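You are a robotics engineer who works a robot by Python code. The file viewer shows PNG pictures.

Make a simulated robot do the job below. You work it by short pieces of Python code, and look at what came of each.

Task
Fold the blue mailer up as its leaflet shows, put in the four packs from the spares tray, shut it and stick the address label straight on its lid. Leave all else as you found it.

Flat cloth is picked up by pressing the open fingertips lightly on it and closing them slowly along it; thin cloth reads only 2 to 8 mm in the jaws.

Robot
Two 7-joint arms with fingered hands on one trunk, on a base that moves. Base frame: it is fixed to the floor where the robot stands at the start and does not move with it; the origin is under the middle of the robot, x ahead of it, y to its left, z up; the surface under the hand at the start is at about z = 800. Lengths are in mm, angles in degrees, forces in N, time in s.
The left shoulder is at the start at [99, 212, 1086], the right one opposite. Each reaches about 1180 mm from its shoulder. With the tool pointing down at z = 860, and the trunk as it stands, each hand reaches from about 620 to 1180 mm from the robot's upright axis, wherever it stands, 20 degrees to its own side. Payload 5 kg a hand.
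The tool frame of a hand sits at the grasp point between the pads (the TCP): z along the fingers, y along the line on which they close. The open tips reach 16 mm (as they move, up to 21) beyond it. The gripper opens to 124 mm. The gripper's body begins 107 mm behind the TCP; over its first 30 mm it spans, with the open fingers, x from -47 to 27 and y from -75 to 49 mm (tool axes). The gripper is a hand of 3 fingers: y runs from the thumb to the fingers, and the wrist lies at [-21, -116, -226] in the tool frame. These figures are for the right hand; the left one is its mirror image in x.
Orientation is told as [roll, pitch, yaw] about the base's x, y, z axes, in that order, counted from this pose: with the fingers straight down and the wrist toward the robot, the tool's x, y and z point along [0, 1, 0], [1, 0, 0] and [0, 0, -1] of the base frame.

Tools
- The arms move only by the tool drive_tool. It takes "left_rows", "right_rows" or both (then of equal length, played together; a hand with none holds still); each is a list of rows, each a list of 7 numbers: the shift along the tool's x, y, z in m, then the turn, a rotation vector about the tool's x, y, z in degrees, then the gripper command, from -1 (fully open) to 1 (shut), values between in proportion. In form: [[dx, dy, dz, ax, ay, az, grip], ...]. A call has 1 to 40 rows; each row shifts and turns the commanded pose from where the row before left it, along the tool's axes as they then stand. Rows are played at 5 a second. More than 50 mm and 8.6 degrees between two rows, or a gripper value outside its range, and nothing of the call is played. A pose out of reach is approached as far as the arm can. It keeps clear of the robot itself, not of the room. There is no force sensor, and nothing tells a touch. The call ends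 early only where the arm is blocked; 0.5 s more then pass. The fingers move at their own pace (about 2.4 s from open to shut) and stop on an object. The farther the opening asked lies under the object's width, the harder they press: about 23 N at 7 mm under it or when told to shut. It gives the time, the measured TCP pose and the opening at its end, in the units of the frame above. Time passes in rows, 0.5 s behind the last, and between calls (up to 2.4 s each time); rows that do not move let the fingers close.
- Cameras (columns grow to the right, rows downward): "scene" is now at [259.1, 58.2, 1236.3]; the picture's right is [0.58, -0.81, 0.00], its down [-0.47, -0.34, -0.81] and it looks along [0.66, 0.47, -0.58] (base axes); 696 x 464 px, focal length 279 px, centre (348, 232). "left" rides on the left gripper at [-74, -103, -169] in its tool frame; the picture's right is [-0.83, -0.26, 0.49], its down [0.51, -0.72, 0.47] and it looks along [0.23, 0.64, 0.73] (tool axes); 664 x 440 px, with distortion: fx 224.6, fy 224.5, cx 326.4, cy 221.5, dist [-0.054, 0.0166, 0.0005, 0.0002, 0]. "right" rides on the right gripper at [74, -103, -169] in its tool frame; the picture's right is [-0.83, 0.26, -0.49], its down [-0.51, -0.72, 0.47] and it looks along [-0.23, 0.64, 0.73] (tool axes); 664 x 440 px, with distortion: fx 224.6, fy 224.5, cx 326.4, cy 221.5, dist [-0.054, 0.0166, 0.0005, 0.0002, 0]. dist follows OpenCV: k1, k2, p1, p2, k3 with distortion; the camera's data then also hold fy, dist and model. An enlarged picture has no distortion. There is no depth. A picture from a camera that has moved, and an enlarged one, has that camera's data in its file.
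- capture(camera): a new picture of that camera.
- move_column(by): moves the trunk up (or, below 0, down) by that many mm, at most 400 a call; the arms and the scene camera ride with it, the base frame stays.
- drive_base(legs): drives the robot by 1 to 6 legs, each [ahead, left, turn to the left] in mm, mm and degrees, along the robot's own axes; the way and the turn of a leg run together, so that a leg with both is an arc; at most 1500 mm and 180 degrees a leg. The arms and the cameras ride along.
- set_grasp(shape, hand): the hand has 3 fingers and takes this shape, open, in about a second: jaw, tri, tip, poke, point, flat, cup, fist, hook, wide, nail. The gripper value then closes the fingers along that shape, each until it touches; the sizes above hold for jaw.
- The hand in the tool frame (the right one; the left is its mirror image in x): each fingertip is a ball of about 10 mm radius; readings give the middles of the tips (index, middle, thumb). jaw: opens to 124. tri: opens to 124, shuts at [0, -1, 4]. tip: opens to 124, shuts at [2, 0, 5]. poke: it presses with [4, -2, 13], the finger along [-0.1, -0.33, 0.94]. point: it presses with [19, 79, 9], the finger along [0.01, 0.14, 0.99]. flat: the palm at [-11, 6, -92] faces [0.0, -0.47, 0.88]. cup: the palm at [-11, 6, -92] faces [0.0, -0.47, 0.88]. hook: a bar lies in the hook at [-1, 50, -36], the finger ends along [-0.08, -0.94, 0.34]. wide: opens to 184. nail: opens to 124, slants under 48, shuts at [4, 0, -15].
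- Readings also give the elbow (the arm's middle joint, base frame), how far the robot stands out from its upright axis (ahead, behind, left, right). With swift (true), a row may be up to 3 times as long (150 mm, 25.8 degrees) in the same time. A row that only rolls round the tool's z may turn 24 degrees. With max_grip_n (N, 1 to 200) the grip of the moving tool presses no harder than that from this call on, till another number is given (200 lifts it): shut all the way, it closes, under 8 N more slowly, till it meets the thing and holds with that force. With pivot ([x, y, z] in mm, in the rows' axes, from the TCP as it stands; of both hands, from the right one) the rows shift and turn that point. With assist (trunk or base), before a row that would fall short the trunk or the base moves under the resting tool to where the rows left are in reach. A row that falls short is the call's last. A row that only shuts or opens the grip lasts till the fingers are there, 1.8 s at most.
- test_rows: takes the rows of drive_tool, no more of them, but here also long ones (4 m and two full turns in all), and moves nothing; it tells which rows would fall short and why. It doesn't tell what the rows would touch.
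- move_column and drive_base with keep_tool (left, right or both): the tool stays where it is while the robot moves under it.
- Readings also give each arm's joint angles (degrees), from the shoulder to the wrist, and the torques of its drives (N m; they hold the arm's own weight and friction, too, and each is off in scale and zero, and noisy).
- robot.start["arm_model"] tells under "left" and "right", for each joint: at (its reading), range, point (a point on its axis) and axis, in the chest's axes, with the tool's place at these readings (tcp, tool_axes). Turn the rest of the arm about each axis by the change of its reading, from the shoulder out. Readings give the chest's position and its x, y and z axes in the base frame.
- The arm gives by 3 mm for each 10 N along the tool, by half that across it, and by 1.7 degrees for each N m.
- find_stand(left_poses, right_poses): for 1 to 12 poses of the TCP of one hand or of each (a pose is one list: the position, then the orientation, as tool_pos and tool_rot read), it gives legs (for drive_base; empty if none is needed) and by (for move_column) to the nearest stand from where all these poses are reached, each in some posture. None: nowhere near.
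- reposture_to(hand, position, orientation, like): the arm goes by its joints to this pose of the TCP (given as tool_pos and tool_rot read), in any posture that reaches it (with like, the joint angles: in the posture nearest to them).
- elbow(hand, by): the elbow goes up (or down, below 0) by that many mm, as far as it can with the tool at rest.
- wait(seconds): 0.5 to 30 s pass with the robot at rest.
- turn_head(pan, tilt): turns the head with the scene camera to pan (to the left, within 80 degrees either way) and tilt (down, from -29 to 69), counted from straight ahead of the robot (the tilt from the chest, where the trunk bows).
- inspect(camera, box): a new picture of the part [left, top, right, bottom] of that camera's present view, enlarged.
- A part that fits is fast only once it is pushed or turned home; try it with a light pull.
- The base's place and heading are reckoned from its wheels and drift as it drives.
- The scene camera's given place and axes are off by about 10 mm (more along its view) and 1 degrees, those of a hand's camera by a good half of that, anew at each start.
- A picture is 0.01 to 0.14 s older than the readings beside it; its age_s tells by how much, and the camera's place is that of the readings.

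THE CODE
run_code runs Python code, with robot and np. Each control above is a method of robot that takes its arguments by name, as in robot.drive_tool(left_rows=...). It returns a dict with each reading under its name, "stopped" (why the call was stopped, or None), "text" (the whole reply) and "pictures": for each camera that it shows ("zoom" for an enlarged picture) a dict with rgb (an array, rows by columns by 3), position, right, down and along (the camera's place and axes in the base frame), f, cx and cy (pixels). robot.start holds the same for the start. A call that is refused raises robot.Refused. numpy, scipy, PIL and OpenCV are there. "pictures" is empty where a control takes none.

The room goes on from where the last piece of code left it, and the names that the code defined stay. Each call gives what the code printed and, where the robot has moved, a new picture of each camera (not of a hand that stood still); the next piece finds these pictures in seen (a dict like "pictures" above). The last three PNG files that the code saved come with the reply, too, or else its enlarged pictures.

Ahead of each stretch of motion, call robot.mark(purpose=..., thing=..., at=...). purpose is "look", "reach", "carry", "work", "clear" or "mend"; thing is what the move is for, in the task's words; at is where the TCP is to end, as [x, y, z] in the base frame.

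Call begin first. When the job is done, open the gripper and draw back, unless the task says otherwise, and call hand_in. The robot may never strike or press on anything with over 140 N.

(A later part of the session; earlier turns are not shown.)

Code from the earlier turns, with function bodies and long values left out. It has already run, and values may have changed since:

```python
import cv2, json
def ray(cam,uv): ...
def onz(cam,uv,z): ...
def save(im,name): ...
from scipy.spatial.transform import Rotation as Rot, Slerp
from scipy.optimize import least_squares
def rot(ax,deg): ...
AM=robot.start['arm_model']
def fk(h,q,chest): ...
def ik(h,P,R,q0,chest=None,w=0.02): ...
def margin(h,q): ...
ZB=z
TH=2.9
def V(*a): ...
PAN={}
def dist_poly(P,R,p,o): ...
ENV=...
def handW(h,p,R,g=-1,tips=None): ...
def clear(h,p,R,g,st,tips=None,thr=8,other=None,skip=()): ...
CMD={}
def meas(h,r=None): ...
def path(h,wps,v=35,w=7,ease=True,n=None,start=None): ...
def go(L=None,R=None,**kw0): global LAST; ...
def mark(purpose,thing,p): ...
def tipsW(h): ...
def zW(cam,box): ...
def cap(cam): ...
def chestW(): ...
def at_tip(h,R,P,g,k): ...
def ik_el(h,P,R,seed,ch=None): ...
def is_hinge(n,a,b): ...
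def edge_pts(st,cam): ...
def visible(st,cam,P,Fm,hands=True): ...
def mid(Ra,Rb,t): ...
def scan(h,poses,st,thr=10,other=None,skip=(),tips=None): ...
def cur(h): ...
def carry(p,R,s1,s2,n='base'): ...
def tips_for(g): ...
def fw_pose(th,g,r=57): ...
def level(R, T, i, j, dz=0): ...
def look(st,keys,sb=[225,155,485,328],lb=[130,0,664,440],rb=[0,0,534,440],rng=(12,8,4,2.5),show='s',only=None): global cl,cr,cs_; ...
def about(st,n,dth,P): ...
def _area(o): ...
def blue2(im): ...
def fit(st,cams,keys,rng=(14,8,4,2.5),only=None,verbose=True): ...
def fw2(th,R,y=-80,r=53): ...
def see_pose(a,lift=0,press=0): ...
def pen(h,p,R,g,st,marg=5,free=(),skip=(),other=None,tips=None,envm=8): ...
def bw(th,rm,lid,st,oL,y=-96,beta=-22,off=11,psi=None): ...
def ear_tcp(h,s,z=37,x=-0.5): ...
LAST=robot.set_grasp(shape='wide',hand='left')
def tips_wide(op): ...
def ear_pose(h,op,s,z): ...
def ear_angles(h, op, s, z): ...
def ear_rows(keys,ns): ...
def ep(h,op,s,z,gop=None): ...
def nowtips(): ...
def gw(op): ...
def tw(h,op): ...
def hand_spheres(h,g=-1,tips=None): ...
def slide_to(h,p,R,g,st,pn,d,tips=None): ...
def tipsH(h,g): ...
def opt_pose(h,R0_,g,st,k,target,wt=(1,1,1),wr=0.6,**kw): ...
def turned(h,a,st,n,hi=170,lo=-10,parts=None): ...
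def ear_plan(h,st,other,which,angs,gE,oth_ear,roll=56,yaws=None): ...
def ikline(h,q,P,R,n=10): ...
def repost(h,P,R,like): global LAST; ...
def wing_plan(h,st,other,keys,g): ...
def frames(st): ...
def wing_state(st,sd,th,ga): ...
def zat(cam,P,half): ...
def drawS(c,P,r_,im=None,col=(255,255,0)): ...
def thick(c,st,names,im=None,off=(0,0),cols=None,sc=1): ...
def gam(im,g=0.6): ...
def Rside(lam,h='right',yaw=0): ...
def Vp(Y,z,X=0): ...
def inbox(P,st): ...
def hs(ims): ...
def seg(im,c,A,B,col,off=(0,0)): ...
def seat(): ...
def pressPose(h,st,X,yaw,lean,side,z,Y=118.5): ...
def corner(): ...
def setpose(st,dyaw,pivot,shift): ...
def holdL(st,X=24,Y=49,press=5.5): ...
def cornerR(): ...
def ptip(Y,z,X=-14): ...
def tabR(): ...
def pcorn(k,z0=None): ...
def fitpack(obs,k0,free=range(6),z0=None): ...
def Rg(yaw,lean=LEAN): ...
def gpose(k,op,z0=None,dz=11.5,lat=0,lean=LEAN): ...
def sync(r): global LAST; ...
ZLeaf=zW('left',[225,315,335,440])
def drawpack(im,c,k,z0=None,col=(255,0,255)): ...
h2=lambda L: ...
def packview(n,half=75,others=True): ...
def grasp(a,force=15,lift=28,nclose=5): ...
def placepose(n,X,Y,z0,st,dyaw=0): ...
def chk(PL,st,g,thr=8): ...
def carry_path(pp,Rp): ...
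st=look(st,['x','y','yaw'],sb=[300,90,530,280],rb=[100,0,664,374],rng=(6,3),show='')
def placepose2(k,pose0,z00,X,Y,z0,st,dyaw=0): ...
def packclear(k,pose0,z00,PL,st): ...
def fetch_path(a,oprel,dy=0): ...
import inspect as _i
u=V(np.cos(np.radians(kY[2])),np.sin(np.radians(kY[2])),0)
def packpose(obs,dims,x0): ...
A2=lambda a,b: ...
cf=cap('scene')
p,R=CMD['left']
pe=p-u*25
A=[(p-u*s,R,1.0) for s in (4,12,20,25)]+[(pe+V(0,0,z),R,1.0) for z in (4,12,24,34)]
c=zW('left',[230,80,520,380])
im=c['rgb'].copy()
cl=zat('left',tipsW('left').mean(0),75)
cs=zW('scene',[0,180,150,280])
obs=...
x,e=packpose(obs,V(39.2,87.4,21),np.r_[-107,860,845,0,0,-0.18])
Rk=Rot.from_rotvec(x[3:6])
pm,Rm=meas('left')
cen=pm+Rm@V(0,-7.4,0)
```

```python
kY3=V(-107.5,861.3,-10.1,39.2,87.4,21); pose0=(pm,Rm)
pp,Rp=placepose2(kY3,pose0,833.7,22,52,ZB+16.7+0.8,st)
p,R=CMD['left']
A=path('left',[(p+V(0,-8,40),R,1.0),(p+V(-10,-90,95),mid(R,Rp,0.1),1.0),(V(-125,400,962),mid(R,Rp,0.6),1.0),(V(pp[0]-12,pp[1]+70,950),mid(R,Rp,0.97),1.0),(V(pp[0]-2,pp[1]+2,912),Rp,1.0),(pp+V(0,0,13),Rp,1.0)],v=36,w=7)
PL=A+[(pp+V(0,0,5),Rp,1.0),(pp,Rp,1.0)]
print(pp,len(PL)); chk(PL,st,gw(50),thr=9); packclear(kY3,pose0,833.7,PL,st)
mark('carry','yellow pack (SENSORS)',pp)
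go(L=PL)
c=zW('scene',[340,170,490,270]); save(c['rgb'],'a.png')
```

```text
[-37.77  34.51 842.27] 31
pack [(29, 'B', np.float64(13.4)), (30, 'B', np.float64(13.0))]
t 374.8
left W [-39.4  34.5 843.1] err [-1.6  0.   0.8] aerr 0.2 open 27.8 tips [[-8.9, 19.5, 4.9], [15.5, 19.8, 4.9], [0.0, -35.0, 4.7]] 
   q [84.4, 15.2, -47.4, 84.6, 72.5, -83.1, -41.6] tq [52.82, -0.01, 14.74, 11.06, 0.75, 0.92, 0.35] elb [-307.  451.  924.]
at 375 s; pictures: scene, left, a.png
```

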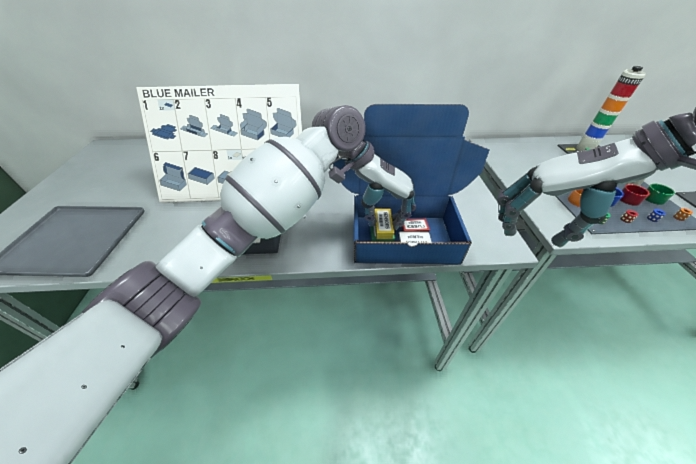

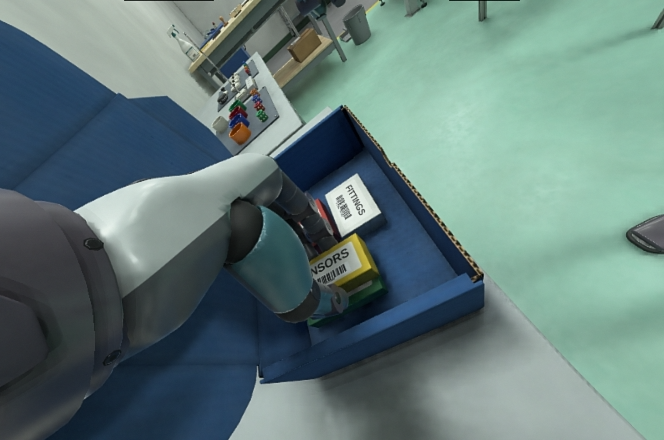

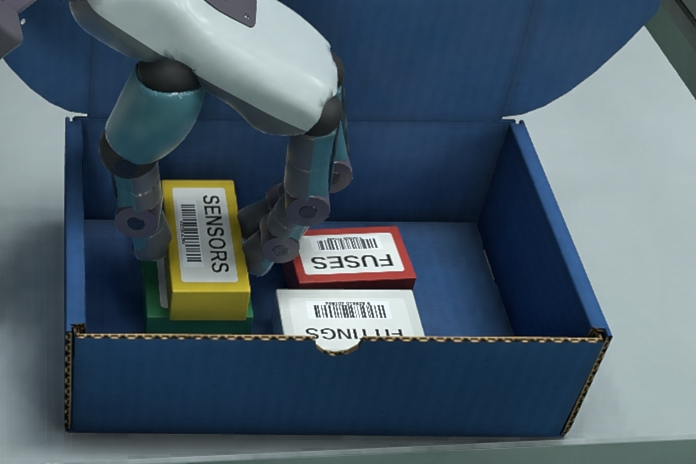

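```python
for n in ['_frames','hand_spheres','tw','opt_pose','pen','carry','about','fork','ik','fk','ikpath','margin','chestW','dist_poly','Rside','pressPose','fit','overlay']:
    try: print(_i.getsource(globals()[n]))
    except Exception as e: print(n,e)
for n in ('lid','tuck','flL','flR','F','B'): print(n,[np.round(a,1).tolist() if hasattr(a,'__len__') else a for a in PAN[n]])
print(ENV)
im=ZLeaf['rgb'] if isinstance(ZLeaf,dict) else ZLeaf
save(cv2.resize(im,None,fx=2,fy=2,interpolation=cv2.INTER_CUBIC),'a.png')
```

```text
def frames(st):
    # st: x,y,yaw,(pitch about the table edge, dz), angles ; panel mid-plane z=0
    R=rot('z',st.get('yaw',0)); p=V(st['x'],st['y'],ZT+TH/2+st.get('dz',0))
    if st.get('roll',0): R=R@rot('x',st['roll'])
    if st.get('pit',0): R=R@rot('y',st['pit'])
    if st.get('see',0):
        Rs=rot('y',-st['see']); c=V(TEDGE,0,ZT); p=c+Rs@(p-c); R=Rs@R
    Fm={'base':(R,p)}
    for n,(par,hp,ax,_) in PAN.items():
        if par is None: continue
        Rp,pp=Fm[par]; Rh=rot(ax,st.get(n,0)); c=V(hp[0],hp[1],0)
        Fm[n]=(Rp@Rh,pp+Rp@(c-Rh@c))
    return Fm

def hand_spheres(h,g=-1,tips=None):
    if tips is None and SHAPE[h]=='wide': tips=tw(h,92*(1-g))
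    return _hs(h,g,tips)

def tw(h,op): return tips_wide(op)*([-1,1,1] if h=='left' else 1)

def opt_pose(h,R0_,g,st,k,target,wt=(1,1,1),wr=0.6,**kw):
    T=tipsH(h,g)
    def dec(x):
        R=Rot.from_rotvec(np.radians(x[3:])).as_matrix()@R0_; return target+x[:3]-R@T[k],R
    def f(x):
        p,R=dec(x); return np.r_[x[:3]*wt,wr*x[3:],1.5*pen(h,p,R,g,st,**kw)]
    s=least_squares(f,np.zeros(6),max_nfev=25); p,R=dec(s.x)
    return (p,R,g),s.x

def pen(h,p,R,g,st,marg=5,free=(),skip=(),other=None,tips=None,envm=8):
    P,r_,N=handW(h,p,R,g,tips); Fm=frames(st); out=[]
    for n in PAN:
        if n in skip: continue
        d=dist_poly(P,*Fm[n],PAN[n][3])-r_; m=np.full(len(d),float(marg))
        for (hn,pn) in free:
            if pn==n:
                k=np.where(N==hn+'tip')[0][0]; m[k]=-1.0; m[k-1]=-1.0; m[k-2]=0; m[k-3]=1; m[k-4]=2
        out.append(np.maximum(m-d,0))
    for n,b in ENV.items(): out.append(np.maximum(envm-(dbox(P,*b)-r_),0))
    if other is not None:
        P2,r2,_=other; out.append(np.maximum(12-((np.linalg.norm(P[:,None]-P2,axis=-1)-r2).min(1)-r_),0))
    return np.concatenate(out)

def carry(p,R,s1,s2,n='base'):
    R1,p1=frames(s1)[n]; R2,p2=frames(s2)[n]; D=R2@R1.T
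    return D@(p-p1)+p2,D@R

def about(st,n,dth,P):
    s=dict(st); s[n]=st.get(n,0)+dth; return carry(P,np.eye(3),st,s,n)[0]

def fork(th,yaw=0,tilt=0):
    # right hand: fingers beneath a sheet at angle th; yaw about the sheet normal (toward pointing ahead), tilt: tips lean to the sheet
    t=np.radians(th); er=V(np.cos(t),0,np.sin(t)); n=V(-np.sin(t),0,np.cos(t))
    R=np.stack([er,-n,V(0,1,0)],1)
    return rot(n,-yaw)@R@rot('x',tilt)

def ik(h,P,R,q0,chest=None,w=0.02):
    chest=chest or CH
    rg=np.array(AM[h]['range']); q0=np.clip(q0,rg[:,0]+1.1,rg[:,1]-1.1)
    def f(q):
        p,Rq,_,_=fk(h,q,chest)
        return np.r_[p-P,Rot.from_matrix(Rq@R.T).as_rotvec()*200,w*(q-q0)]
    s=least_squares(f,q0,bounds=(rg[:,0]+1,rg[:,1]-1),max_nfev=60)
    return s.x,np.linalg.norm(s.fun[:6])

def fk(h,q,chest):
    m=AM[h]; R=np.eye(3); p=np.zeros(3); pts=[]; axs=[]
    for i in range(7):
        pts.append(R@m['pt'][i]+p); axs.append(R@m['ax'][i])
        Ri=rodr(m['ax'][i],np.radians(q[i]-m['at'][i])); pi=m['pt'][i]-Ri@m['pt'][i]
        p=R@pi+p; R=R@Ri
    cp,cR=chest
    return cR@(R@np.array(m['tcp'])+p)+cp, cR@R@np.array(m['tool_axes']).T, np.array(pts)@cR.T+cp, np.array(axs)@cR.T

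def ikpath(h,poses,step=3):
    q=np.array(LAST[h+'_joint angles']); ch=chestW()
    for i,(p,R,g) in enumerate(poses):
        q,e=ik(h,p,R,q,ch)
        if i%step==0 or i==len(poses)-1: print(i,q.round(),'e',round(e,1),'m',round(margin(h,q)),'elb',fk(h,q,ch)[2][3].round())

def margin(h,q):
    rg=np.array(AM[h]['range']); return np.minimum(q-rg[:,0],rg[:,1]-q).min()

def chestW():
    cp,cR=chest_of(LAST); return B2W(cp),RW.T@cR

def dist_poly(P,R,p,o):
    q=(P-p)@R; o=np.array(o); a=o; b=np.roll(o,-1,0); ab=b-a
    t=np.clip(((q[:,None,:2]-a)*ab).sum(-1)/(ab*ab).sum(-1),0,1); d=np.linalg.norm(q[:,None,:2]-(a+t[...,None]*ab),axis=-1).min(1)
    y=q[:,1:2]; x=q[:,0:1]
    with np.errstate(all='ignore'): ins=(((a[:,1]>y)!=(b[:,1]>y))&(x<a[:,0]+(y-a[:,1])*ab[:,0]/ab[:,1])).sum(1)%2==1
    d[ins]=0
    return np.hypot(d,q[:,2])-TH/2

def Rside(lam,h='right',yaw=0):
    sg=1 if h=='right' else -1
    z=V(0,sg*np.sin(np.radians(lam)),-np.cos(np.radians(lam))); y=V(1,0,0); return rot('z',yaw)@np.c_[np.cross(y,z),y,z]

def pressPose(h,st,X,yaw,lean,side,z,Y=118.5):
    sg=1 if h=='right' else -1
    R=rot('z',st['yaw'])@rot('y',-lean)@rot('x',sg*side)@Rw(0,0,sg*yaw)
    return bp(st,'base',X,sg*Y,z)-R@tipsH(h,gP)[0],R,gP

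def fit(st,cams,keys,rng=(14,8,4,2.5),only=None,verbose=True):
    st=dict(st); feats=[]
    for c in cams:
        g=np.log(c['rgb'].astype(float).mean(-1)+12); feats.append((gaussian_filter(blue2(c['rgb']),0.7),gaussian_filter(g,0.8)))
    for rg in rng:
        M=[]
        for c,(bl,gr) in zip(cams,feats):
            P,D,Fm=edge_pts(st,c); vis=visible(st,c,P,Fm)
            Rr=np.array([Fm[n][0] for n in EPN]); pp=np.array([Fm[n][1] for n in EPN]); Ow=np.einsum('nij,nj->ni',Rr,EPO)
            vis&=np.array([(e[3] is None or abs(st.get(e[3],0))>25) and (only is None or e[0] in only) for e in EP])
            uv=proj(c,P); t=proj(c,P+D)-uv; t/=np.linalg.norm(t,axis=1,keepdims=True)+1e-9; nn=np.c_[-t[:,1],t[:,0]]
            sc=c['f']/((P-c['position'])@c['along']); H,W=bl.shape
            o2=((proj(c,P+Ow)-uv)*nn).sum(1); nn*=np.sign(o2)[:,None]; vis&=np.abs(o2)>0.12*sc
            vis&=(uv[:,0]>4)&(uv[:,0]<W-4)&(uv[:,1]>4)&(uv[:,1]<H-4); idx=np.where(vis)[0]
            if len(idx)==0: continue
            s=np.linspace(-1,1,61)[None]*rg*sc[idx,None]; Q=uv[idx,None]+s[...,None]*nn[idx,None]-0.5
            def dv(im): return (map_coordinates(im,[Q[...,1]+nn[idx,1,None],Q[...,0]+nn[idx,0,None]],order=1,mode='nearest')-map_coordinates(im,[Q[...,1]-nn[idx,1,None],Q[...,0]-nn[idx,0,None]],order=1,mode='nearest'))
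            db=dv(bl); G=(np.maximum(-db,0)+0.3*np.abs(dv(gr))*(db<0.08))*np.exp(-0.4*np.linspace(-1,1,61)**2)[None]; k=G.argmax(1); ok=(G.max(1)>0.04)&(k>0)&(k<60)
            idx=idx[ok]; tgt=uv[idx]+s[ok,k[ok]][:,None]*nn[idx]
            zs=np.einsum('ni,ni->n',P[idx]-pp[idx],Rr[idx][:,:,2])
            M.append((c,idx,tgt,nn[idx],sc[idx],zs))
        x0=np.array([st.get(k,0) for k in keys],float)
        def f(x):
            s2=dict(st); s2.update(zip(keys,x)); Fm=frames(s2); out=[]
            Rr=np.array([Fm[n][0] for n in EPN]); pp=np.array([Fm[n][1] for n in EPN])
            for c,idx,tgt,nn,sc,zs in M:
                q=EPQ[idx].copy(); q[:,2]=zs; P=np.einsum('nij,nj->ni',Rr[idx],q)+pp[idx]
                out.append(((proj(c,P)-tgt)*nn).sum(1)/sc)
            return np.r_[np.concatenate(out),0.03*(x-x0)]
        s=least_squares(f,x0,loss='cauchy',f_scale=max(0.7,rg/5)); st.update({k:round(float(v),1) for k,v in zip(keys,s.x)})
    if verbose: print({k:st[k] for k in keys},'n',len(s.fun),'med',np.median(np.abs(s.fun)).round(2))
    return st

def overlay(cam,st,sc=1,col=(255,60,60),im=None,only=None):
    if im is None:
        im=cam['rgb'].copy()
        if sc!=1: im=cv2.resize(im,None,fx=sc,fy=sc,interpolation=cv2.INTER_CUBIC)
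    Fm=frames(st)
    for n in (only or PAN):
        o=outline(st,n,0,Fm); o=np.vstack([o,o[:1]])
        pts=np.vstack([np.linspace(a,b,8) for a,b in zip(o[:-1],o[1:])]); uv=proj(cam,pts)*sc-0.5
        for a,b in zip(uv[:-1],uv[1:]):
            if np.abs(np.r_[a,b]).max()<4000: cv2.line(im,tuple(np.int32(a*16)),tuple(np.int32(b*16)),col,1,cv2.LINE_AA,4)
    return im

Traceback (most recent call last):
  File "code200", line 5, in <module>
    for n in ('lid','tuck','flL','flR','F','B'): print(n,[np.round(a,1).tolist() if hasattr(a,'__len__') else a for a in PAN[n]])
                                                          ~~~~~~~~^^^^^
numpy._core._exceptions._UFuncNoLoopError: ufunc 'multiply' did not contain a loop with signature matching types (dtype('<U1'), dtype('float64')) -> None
at 375 s; pictures: none, as the robot has not moved
```

```python
for n in ('lid','tuck','flL','flR','F','B','oL','sL','iL'): print(n,PAN[n][0],PAN[n][1],PAN[n][2],np.round(PAN[n][3],1).tolist())
print(ENV,TH)
im=ZLeaf['rgb'] if isinstance(ZLeaf,dict) else ZLeaf
save(cv2.resize(im,None,fx=2,fy=2,interpolation=cv2.INTER_CUBIC),'a.png')
for h in ('left','right'): print(AM[h]['range'])
```

```text
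lid B (151.2, 0) (0, -1, 0) [[151.2, -112.3], [305.0, -112.3], [305.0, 112.3], [151.2, 112.3]]
tuck lid (305, 0) (0, -1, 0) [[305.0, 107.5], [351.3, 107.5], [359.0, 106.0], [365.4, 101.6], [369.8, 95.2], [371.3, 87.5], [371.3, -87.5], [369.8, -95.2], [365.4, -101.6], [359.0, -106.0], [351.3, -107.5], [305.0, -107.5]]
flL lid (0, 112.3) (1, 0, 0) [[153.5, 112.3], [298.0, 112.3], [276.0, 175.7], [218.0, 175.7], [197.0, 164.0], [181.0, 154.0], [169.0, 144.0], [160.0, 133.0], [155.0, 122.0]]
flR lid (0, -112.3) (-1, 0, 0) [[153.5, -112.3], [298.0, -112.3], [276.0, -175.7], [218.0, -175.7], [197.0, -164.0], [181.0, -154.0], [169.0, -144.0], [160.0, -133.0], [155.0, -122.0]]
F base (-78.7, 0) (0, 1, 0) [[-78.7, -120.3], [-78.7, 120.3], [-151.5, 120.3], [-151.5, 10.5], [-146.2, 9.1], [-142.4, 5.2], [-141.0, 0.0], [-142.4, -5.2], [-146.2, -9.1], [-151.5, -10.5], [-151.5, -120.3]]
B base (78.7, 0) (0, -1, 0) [[78.7, -120.3], [151.2, -120.3], [151.2, 120.3], [78.7, 120.3]]
oL base (0, 123.2) (1, 0, 0) [[-80.3, 123.2], [80.3, 123.2], [80.3, 196.0], [-80.3, 196.0]]
sL oL (0, 196) (1, 0, 0) [[-76.3, 196.0], [76.3, 196.0], [76.0, 202.6], [-76.0, 202.6]]
iL sL (0, 202.6) (1, 0, 0) [[-76.0, 202.6], [76.0, 202.6], [73.0, 273.3], [57.0, 273.3], [55.0, 276.3], [28.0, 276.3], [26.0, 273.3], [-26.0, 273.3], [-28.0, 276.3], [-55.0, 276.3], [-57.0, 273.3], [-73.0, 273.3]]
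{'table': ([-153, -311, np.float64(770.2692354466034)], [535, 1090, np.float64(802.2692354466034)]), 'disp': ([-100, 299, np.float64(802.2692354466034)], [13, 417, 879]), 'label': ([-127, 319, 877], [-12, 396, 881]), 'leaf': ([120, 240, np.float64(802.2692354466034)], [310, 670, 1110]), 'tab2': ([-100, -1500, 600], [520, -385, 790])} 2.9
[[-66.0, 170.0], [-23.0, 147.0], [-147.0, 147.0], [2.0, 144.0], [-164.0, 164.0], [-115.0, 115.0], [-172.0, 172.0]]
[[-66.0, 170.0], [-23.0, 147.0], [-147.0, 147.0], [2.0, 144.0], [-164.0, 164.0], [-115.0, 115.0], [-172.0, 172.0]]
at 375 s; pictures: a.png
```

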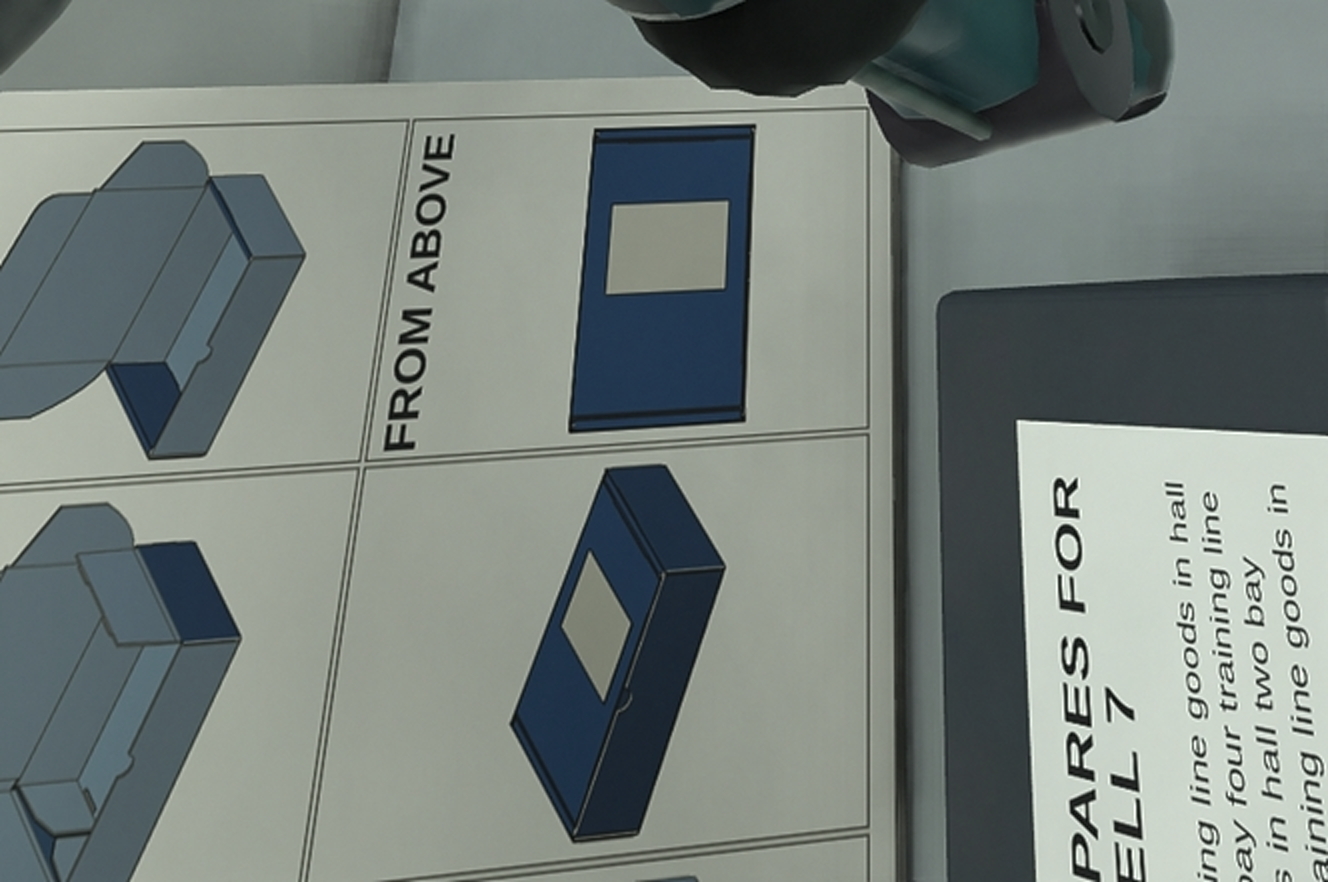

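```python
c=zW('scene',[145,140,235,200]); save(cv2.resize(c['rgb'],None,fx=1.6,fy=1.6,interpolation=cv2.INTER_CUBIC),'a.png')
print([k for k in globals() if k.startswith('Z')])
print(LAST['chest'] if 'chest' in LAST else [k for k in LAST]); print(chestW())
print(fk('right',np.array(LAST['right_joint angles']),chestW())[2].round())
print(fk('left',np.array(LAST['left_joint angles']),chestW())[2].round())
```

```text
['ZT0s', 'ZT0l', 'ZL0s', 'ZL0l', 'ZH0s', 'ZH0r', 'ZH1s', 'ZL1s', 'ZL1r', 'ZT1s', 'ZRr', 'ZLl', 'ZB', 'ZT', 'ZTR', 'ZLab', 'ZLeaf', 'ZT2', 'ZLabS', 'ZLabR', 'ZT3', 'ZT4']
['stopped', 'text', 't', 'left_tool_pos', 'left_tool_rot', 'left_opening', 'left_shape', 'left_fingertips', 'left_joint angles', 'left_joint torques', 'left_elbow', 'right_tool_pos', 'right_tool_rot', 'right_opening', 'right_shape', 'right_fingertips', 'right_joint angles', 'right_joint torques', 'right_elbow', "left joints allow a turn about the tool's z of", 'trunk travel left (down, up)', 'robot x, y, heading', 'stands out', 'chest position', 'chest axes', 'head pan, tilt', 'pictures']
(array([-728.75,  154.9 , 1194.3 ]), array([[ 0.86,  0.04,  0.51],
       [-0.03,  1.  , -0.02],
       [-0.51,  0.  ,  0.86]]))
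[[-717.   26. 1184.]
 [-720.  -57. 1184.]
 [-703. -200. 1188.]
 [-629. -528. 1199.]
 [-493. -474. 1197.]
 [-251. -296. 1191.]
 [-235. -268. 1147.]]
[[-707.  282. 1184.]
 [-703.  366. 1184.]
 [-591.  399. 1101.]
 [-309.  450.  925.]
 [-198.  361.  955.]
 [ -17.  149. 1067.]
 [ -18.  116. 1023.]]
at 375 s; pictures: a.png
```

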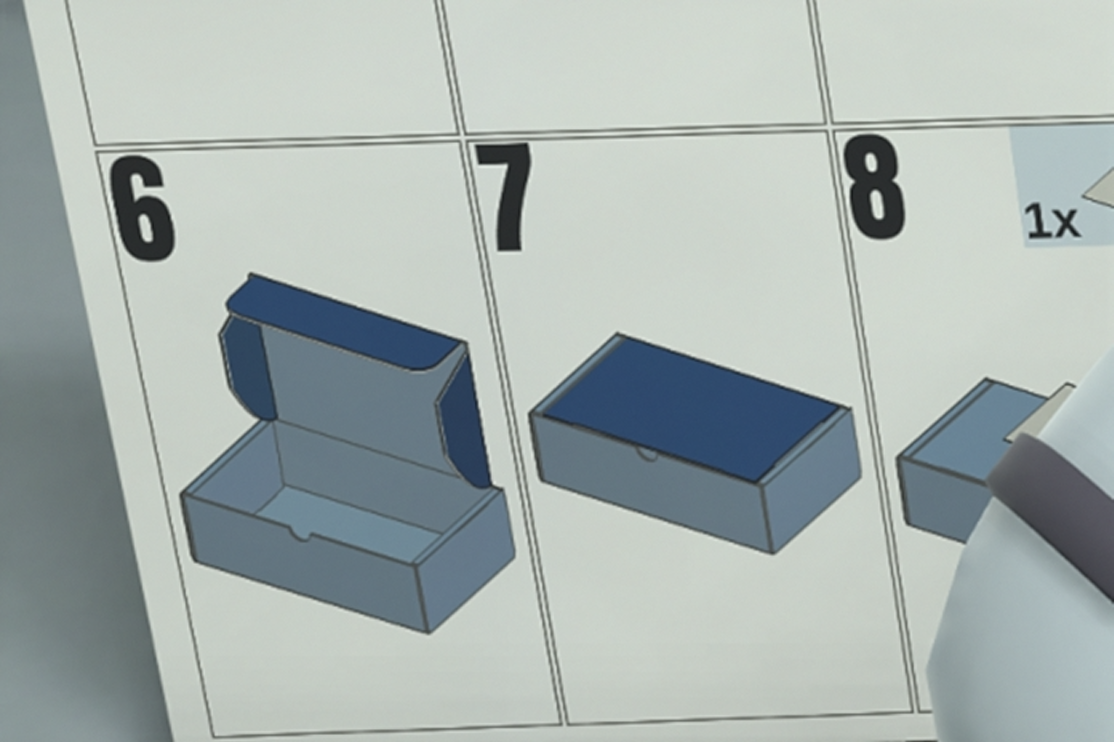

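```python
def lidst(st,al=None,ph=None,tau=None):
    s=dict(st)
    if al is not None: s['lid']=al+90-s['B']
    if ph is not None: s['flL']=s['flR']=ph
    if tau is not None: s['tuck']=tau
    return s
def pinchF(h,s,s0=110,d0=40,lam=40,thumb_in=True,lag=0,back=0):
    n_='flL' if h=='left' else 'flR'; sg=1 if h=='left' else -1
    Rf,pf=frames(s)[n_]; es=Rf[:,0]; ed=sg*Rf[:,1]; n=Rf[:,2]
    c=Rf@V(151.2+s0,sg*(112.3+d0),0)+pf
    z=-(np.cos(np.radians(lam))*es+np.sin(np.radians(lam))*ed); y=-n if thumb_in else n
    R=np.c_[np.cross(y,z),y,z]; R=rot(es*sg,lag)@R
    return c-R@V(1.75*sg,0,4.5+back),R
SEQ=[(-2,0),(-2,25),(-2,50),(-2,75),(0,96),(15,96),(30,96),(42,96),(52,96)]
def ikseq(h,poses,ch,seeds=40,rs=0):
    rg=np.array(AM[h]['range']); rng=np.random.default_rng(rs); out=[]
    for t in range(seeds):
        q=rg[:,0]+rng.random(7)*(rg[:,1]-rg[:,0]); q[3]=rng.uniform(30,120); Q=[]; ok=True
        for i,(p,R) in enumerate(poses):
            q,e=ik(h,p,R,q,ch,w=0.05)
            if e>2: ok=False; break
            Q.append(q)
        if ok: Q=np.array(Q); out.append((min(margin(h,q) for q in Q),np.abs(np.diff(Q,axis=0)).max(),Q))
    out.sort(key=lambda a:-a[0]); return out
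ch=chestW()
for h,ti in (('left',True),('right',False),('right',True)):
    P=[pinchF(h,lidst(st,a,f),thumb_in=ti) for a,f in SEQ]
    o=ikseq(h,P,ch,seeds=25); print(h,ti,len(o),'wrist',[(p+R@V(21 if h=='left' else -21,-116,-226)).round().tolist() for p,R in P[::4]])
    for m,j,Q in o[:3]: print('  m',round(m),'jump',round(j),Q[0].round(),Q[4].round(),Q[-1].round())
print(LAST['stands out'],LAST['trunk travel left (down, up)'])
```

```text
left True 3 wrist [[-64.0, 307.0, 1154.0], [-167.0, -27.0, 1150.0], [-310.0, -18.0, 895.0]]
  m 1 jump 44 [  79.   26.  -31.  101. -128.   75. -125.] [ 131.   10. -106.   97. -116.  114.   10.] [ 136.  -15. -145.  105. -120.  114.   78.]
  m 1 jump 37 [ 105.   43.  -73.  101. -112.   49. -108.] [ 131.   10. -106.   97. -116.  114.   10.] [ 136.  -15. -145.  105. -120.  114.   78.]
  m 1 jump 37 [ 106.   44.  -73.  101. -112.   49. -108.] [ 131.   10. -106.   97. -116.  114.   10.] [ 136.  -15. -145.  105. -120.  114.   78.]
right False 2 wrist [[132.0, -307.0, 1171.0], [-174.0, -212.0, 1175.0], [-338.0, -202.0, 915.0]]
  m 1 jump 72 [ 137.   26. -146.   41.   -7.  114.  -10.] [ 163.   55. -146.  113.  -76.   12.  127.] [  27.   50.  -14.  125. -163.    6.  122.]
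  m 1 jump 72 [ 136.   27. -141.   42.  -10.  114.   -8.] [ 163.   55. -146.  113.  -76.   12.  127.] [  27.   50.  -14.  125. -163.    6.  122.]
right True 4 wrist [[-102.0, -322.0, 1154.0], [-165.0, 22.0, 1150.0], [-307.0, 31.0, 895.0]]
  m 1 jump 41 [ 71.  45. -16.  95.  73. -73.  36.] [  64.   -1.  -12.  114.  -46. -114.   91.] [ 32.  10. -21. 122. -67. -72. 154.]
  m 1 jump 40 [ 69.  40. -10.  95.  68. -79.  34.] [  64.   -1.  -12.  114.  -46. -114.   91.] [ 32.  10. -21. 122. -67. -72. 154.]
  m 1 jump 40 [ 69.  40. -10.  95.  68. -79.  34.] [  64.   -1.  -12.  114.  -46. -114.   91.] [ 32.  10. -21. 122. -67. -72. 154.]
[833.0, 277.0, 405.0, 761.0] [-379.0, 184.0]
at 375 s; pictures: none, as the robot has not moved
```

```python
for h in ('left','right'):
    q=np.array(LAST[h+'_joint angles']); p,R,pts,axs=fk(h,q,ch)
    print(h,'j7 axis tool',(axs[6]@R).round(2),'pts tool',((pts[4:]-p)@R).round(),'j5',(axs[4]).round(2))
    print(np.linalg.norm(np.diff(pts,axis=0),axis=1).round())
def best1(h,p,R,ch,seeds=12,rs=0):
    rg=np.array(AM[h]['range']); rng=np.random.default_rng(rs); out=[]
    for t in range(seeds):
        q0=rg[:,0]+(0.15+0.7*rng.random(7))*(rg[:,1]-rg[:,0]); q0[3]=rng.uniform(40,110)
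        def f(q):
            pp_,Rq,_,_=fk(h,q,ch); m=np.minimum(q-rg[:,0],rg[:,1]-q)
            return np.r_[pp_-p,Rot.from_matrix(Rq@R.T).as_rotvec()*200,0.05*np.maximum(30-m,0)]
        s=least_squares(f,q0,max_nfev=40); q=s.x
        if np.linalg.norm(s.fun[:6])<2: out.append((round(margin(h,q)),q.round()))
    out.sort(key=lambda a:-a[0]); return out
import time; t0=time.time()
for a,f in SEQ[::2]:
    p,R=pinchF('left',lidst(st,a,f)); o=best1('left',p,R,ch); print(a,f,[(m,q.astype(int).tolist()) for m,q in o[:1]],[(m,q.astype(int).tolist()) for m,q in o if np.sign(q[5])!=np.sign(o[0][1][5])][:1])
print(time.time()-t0)
```

```text
left j7 axis tool [-0.  -0.6 -0.8] pts tool [[-177. -316. -120.]
 [  21. -116. -226.]
 [  21.  -83. -182.]] j5 [-0.6   0.71 -0.37]
[ 84. 144. 337. 146. 300.  55.]
right j7 axis tool [0.  0.6 0.8] pts tool [[ 107. -387. -233.]
 [ -21. -116. -226.]
 [ -21.  -83. -182.]] j5 [ 0.81  0.59 -0.02]
[ 84. 143. 337. 146. 300.  55.]
-2 0 [(43, [118, 45, -90, 101, 72, -40, 77])] [(26, [73, 12, -16, 101, -138, 87, -136])]
-2 50 [(29, [140, 30, -115, 115, -134, 76, -21])] [(27, [119, 34, -91, 115, 37, -88, 145])]
0 96 [(0, [66, -23, -26, 97, 117, 114, -78])] [(-1, [66, -24, -25, 97, -64, -114, 101])]
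30 96 [(11, [51, -12, -40, 108, 111, 99, -50])] [(11, [51, -12, -40, 108, -69, -99, 130])]
52 96 [(20, [46, -3, -47, 105, 101, 91, -22])] [(14, [45, -4, -46, 105, -80, -90, 158])]
2.5339980125427246
at 375 s; pictures: none, as the robot has not moved
```

```python
def chs(dx=0,dy=0,dz=0): return (ch[0]+V(dx,dy,dz),ch[1])
def track(h,poses,q0,c):
    rg=np.array(AM[h]['range']); q=np.array(q0,float); Q=[]; E=0
    for p,R in poses:
        qp=q.copy()
        def f(q):
            pp_,Rq,_,_=fk(h,q,c); m=np.minimum(q-rg[:,0],rg[:,1]-q)
            return np.r_[pp_-p,Rot.from_matrix(Rq@R.T).as_rotvec()*200,0.05*np.maximum(30-m,0),0.01*(q-qp)]
        s=least_squares(f,q,max_nfev=30); q=s.x; E=max(E,np.linalg.norm(s.fun[:6])); Q.append(q)
    return np.array(Q),E
for dx,dy,dz in ((0,-160,0),(0,-160,100),(60,-200,100),(0,-260,0),(80,-260,80)):
    c=chs(dx,dy,dz); print('---',dx,dy,dz)
    for h,ti,lam in (('left',True,40),('left',True,25),('right',False,40),('right',False,25)):
        P=[pinchF(h,lidst(st,a,f),thumb_in=ti,lam=lam) for a,f in SEQ]
        o=best1(h,*P[0],c,seeds=8); res=[]
        for sgn in (-1,1):
            oo=[q for m,q in o if np.sign(q[5])==sgn]
            if oo:
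                Q,E=track(h,P,oo[0],c); res.append((sgn,[round(margin(h,q)) for q in Q],round(E),round(np.abs(np.diff(Q,axis=0)).max())))
        print(h,ti,lam,res)
```

```text
--- 0 -160 0
left True 40 [(-1, [44, 30, 23, 10, -15, -7, 21, 23, 18], 0, 63), (1, [30, 25, 11, 6, -1, 11, 7, 2, -3], 0, 38)]
left True 25 [(-1, [38, 33, 29, 15, -5, -17, -15, 2, 21], 0, 52), (1, [30, 28, 23, 21, 17, 16, 13, 8, 4], 0, 42)]
right False 40 [(-1, [-4, 9, 17, 18, -10, -4, 6, 13, 10], 0, 42), (1, [11, 30, 29, 28, 3, 18, 13, 13, 16], 0, 95)]
right False 25 [(-1, [5, 24, 30, 38, 34, 24, 15, 12, 13], 0, 42), (1, [10, 30, 30, 28, 23, 17, 15, 12, 13], 0, 48)]
--- 0 -160 100
left True 40 [(-1, [8, 18, 13, 2, -10, -11, -17, -22, -27], 0, 40), (1, [30, 21, 2, 19, 17, 12, 7, 0, -4], 0, 59)]
left True 25 [(-1, [30, 34, 31, 14, -7, -12, -6, 23, 24], 0, 61), (1, [29, 22, 20, 17, 19, 18, 12, 8, 1], 0, 44)]
right False 40 [(-1, [-5, 5, 11, 14, -9, 2, 10, 8, 4], 0, 36), (1, [15, 30, 29, 27, -1, 21, 19, 21, 25], 0, 57)]
right False 25 [(-1, [9, 29, 32, 41, 37, 26, 19, 18, 21], 0, 49), (1, [14, 30, 30, 29, 21, 24, 17, 17, 21], 0, 55)]
--- 60 -200 100
left True 40 [(-1, [38, 24, 17, 6, -16, -2, 17, 22, 5], 0, 57), (1, [29, 22, -1, 14, 13, 9, 3, -5, -8], 0, 71)]
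left True 25 [(-1, [35, 25, 21, 13, -11, -13, -7, 18, 21], 0, 62), (1, [30, 22, 20, 20, 18, 16, 9, 3, -4], 0, 45)]
right False 40 [(-1, [16, 30, 40, 28, 21, 13, 12, 15, 20], 0, 52), (1, [25, 30, 29, 28, 19, 10, 10, 15, 20], 0, 70)]
right False 25 [(-1, [18, 29, 35, 36, 28, 17, 12, 12, 14], 0, 51), (1, [23, 30, 29, 29, 17, 17, 11, 12, 14], 0, 53)]
--- 0 -260 0
left True 40 [(-1, [48, 33, 23, 16, -6, -7, 16, 18, 21], 0, 56), (1, [30, 33, 19, 22, 15, 11, 7, -2, -9], 0, 51)]
left True 25 [(-1, [45, 34, 29, 22, 1, -3, -8, 15, 16], 0, 51), (1, [28, 29, 24, 22, 16, 15, 11, 8, 1], 0, 48)]
right False 40 [(-1, [9, 30, 40, 36, 29, 20, 15, 15, 18], 0, 47), (1, [17, 30, 29, 28, 12, 14, 0, 4, 16], 0, 60)]
right False 25 [(-1, [8, 28, 33, 38, 36, 25, 17, 14, 14], 0, 46), (1, [13, 30, 30, 28, 9, 7, 11, 1, 4], 0, 54)]
--- 80 -260 80
left True 40 [(-1, [37, 22, 13, 10, -16, 13, 12, 15, 9], 0, 62), (1, [22, 22, 14, 2, -18, -22, -22, -29, -35], 0, 38)]
left True 25 [(-1, [33, 23, 17, 15, -8, -10, -5, 11, 14], 0, 58), (1, [30, 23, 17, 14, 4, 4, -1, -7, -14], 0, 48)]
right False 40 [(-1, [20, 31, 37, 25, 19, 11, 9, 12, 17], 0, 56), (1, [30, 30, 29, 25, 19, 3, -3, 11, 17], 0, 79)]
right False 25 [(-1, [21, 29, 36, 33, 25, 15, 10, 9, 12], 0, 51), (1, [27, 30, 29, 28, 6, 15, 2, 2, 11], 0, 50)]
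at 375 s; pictures: none, as the robot has not moved
```

```python
from scipy.optimize import brentq
def hd(h,p,R,g,s,pan,parts):
    P,r_,N=handW(h,p,R,g); k=np.isin(N,parts); d=dist_poly(P[k],*frames(s)[pan],PAN[pan][3])-r_[k]; i=d.argmin(); return d[i],N[k][i],P[k][i]
def inpan(P,s,n):
    R,p=frames(s)[n]; q=(np.asarray(P)-p)@R
    if n in('flL','flR'): return np.stack([q[...,0]-151.2,np.abs(q[...,1])-112.3,q[...,2]],-1)
    return q-V(151.2 if n=='lid' else 305,0,0)
def Rfork(h,s,lam,psi,kap,mix=0.5):
    sg=1 if h=='left' else -1; Rl=frames(s)['lid'][0]; es,eY,n=Rl[:,0],Rl[:,1],Rl[:,2]
    y=-sg*eY; z=-es; R=np.c_[np.cross(y,z),y,z]
    R=rot(n,sg*kap)@R            # wrist outward
    R=rot(eY,-lam)@R             # wrist toward the robot
    R=R@rot('z',sg*psi*(1-mix))  # psi>0: thumb goes behind
    return rot(es,-sg*psi*mix)@R
def forkpose(h,s,op,lam,kap,s_t,d_t,gapF=0,gapT=-1.5,mix=0.5,psi=None):
    sg=1 if h=='left' else -1; fl='flL' if h=='left' else 'flR'; g=gw(op); T=tipsH(h,g); Rf,pf=frames(s)[fl]
    def place(ps):
        R=Rfork(h,s,lam,ps,kap,mix); p0=Rf@V(151.2+s_t,sg*(112.3+d_t),0)+pf-R@T[2]
        lo=-45
        for dl in np.arange(-45,0,2.0):
            if hd(h,p0+Rf[:,2]*dl,R,g,s,fl,['thb','thbtip'])[0]<gapT: break
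            lo=dl
        dl=brentq(lambda x:hd(h,p0+Rf[:,2]*x,R,g,s,fl,['thb','thbtip'])[0]-gapT,lo,lo+2.0)
        return p0+Rf[:,2]*dl,R,dl
    def fg(ps):
        p,R,_=place(ps); return (inpan(p+T[:2]@R.T,s,'lid')[:,2]).min()-1.45-9.0-gapF
    ps=brentq(fg,-60,60,xtol=0.05) if psi is None else psi
    p,R,dl=place(ps); return (p,R,g),ps,dl
def info(h,a,s,thr=9):
    fl='flL' if h=='left' else 'flR'; T=tipsH(h,a[2])@a[1].T+a[0]
    return 'thb',inpan(T[2],s,fl).round().tolist(),'mid',inpan(T[1],s,'lid').round().tolist(),[c for c in clear(h,a[0],a[1],a[2],s,thr=thr)]
s=lidst(st,-2,0); R=Rfork('left',s,20,15,10); print(R.round(2)); print(Rfork('right',s,20,15,10).round(2))
for al,ph,op,lam,kap,s_t,d_t in [(-2,0,66,20,8,114,53),(-2,20,62,20,8,113,52),(-2,45,56,22,8,110,50),(-2,70,50,24,8,106,48),(-1,96,48,26,8,102,46),(25,96,48,32,8,102,46),(50,96,48,36,8,102,46)]:
    s=lidst(st,al,ph); a,ps,dl=forkpose('left',s,op,lam,kap,s_t,d_t,gapF=0 if ph<60 else 3); print(al,ph,round(ps),round(dl,1),a[0].round(),*info('left',a,s))
```

```text
[[ 0.89 -0.36  0.27]
 [-0.3  -0.92 -0.23]
 [ 0.33  0.13 -0.94]]
[[-0.92 -0.24  0.29]
 [-0.19  0.96  0.2 ]
 [-0.33  0.13 -0.94]]
-2 0 29 -20.1 [ 32. 115. 995.] thb [114.0, 53.0, -20.0] mid [121.0, 84.0, 10.0] ['midtip-lid:-1.0', 'thb-flL:-1.5']
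-2 20 16 -19.1 [ 22. 116. 996.] thb [113.0, 52.0, -19.0] mid [124.0, 85.0, 10.0] ['midtip-lid:-1.0', 'thb-flL:-1.5']
-2 45 0 -18.8 [ 10. 111. 995.] thb [110.0, 50.0, -19.0] mid [124.0, 85.0, 10.0] ['midtip-lid:-1.0', 'mid-tuck:9.0', 'thb-flL:-1.5']
-2 70 -13 -16.7 [ -1.  99. 992.] thb [106.0, 48.0, -17.0] mid [122.0, 79.0, 13.0] ['midtip-lid:2.0', 'thb-flL:-1.5']
-1 96 -21 -12.7 [ -8.  77. 989.] thb [102.0, 46.0, -13.0] mid [121.0, 62.0, 13.0] ['midtip-lid:2.0', 'mid-tuck:8.7', 'thb-flL:-1.5']
25 96 -23 -13.1 [-54.  80. 961.] thb [102.0, 46.0, -13.0] mid [123.0, 63.0, 13.0] ['midtip-lid:2.0', 'thb-flL:-1.5']
50 96 -25 -13.5 [-82.  82. 919.] thb [102.0, 46.0, -14.0] mid [125.0, 64.0, 13.0] ['midtip-lid:2.0', 'thb-flL:-1.5']
at 375 s; pictures: none, as the robot has not moved
```

```python
pm,Rm=meas('left'); c=zat('scene',pm+V(0,20,60),58); im=c['rgb'].copy()
P,r_,N=handW('left',pm,Rm,1,tips=np.array(LAST['left_fingertips'])); k=np.isin(N,['thb','thbtip','idx','idxtip']); drawS(c,P[k],r_[k],im)
save(cv2.resize(hs([c['rgb'],im]),None,fx=1.3,fy=1.3,interpolation=cv2.INTER_CUBIC),'a.png')
pm,Rm=meas('right'); c=zat('scene',pm+V(0,-20,60),75); im=c['rgb'].copy()
P,r_,N=handW('right',pm,Rm,1,tips=np.array(LAST['right_fingertips'])); k=np.isin(N,['thb','thbtip','idx','idxtip','mid','midtip']); drawS(c,P[k],r_[k],im)
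save(cv2.resize(hs([c['rgb'],im]),None,fx=1.3,fy=1.3,interpolation=cv2.INTER_CUBIC),'b.png'); print(LAST['right_fingertips'])
```

```text
[[9.5, 36.6, 5.0], [-16.0, 37.0, 4.5], [-0.4, -38.0, 3.4]]
at 375 s; pictures: a.png, b.png
```

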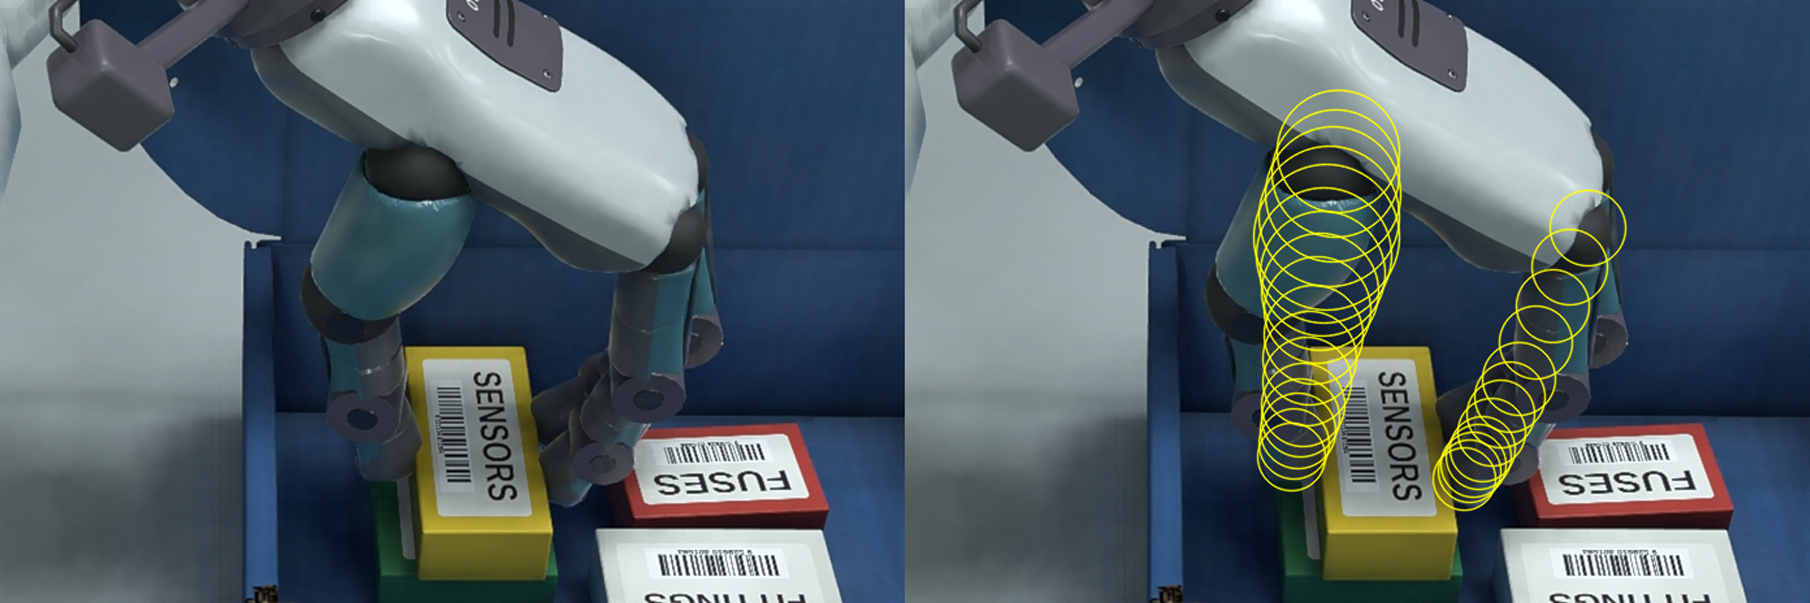

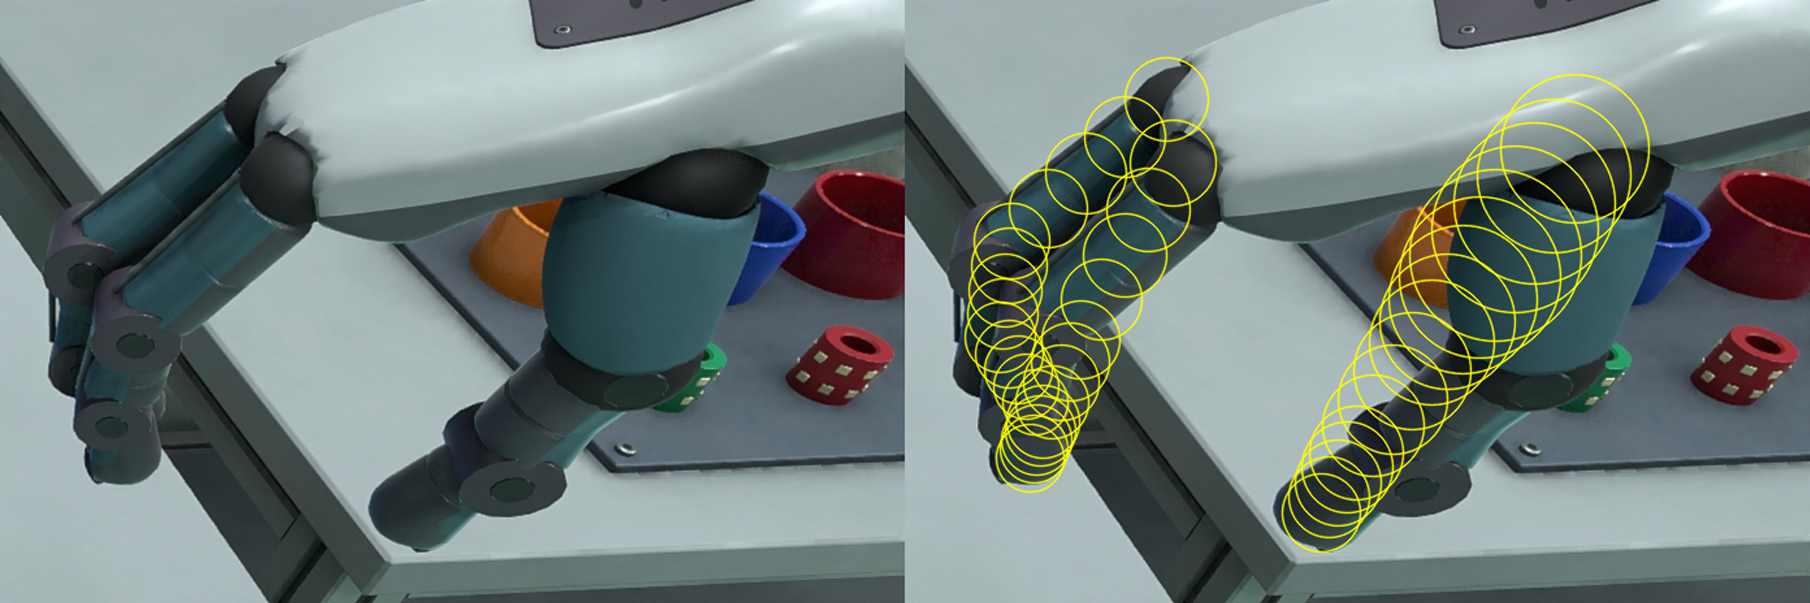

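```python
def onplane(c,uv,pm,Rm,x):
    d=ray(c,np.array(uv,float))@Rm; o=(c['position']-pm)@Rm; return o+d*(x-o[0])/d[0]
pmR,RmR=meas('right'); cR_=zat('scene',pmR+V(0,-20,60),75)
for n,uv,x in [('tip',(415,507),0),('IP',(514,489),13),('MCP',(637,388),19),('base',(695,178),8),('itip',(125,457),9),('iDIP',(110,426),19),('iPIP',(135,346),20),('iMCP',(280,180),9),('mPIP',(82,275),-5),('mDIP',(70,372),-6)]:
    print('R',n,onplane(cR_,np.array(uv)/1.3,pmR,RmR,x).round())
pmL,RmL=meas('left'); cL_=zat('scene',pmL+V(0,20,60),58)
for n,uv,x in [('tip',(386,455),0),('IP',(363,418),-13),('MCP',(345,326),-19),('base',(415,165),-8),('itip',(562,478),-9),('iDIP',(602,463),-19),('iPIP',(648,404),-20),('iMCP',(675,240),-9),('mPIP',(702,341),5)]:
    print('L',n,onplane(cL_,np.array(uv)/1.3,pmL,RmL,x).round())
print((cR_['position']-pmR)@RmR,(cL_['position']-pmL)@RmL)
```

```text
R tip [  0. -37.   1.]
R IP [ 13. -48. -23.]
R MCP [ 19. -52. -66.]
R base [   8.  -38. -116.]
R itip [ 9. 37.  5.]
R iDIP [ 19.  47. -12.]
R iPIP [ 20.  51. -41.]
R iMCP [  9.  38. -93.]
R mPIP [ -5.  67. -42.]
R mDIP [-6. 58. -8.]
L tip [  0. -35.   4.]
L IP [-13. -45. -25.]
L MCP [-19. -52. -67.]
L base [  -8.  -35. -117.]
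L itip [-9. 20.  4.]
L iDIP [-19.  29. -13.]
L iPIP [-20.  39. -39.]
L iMCP [ -9.  40. -93.]
L mPIP [  5.  58. -42.]
[ 447.39  142.38 -345.07] [-491.13  -83.3  -484.26]
at 375 s; pictures: 933_zoom.png, 935_zoom.png
```

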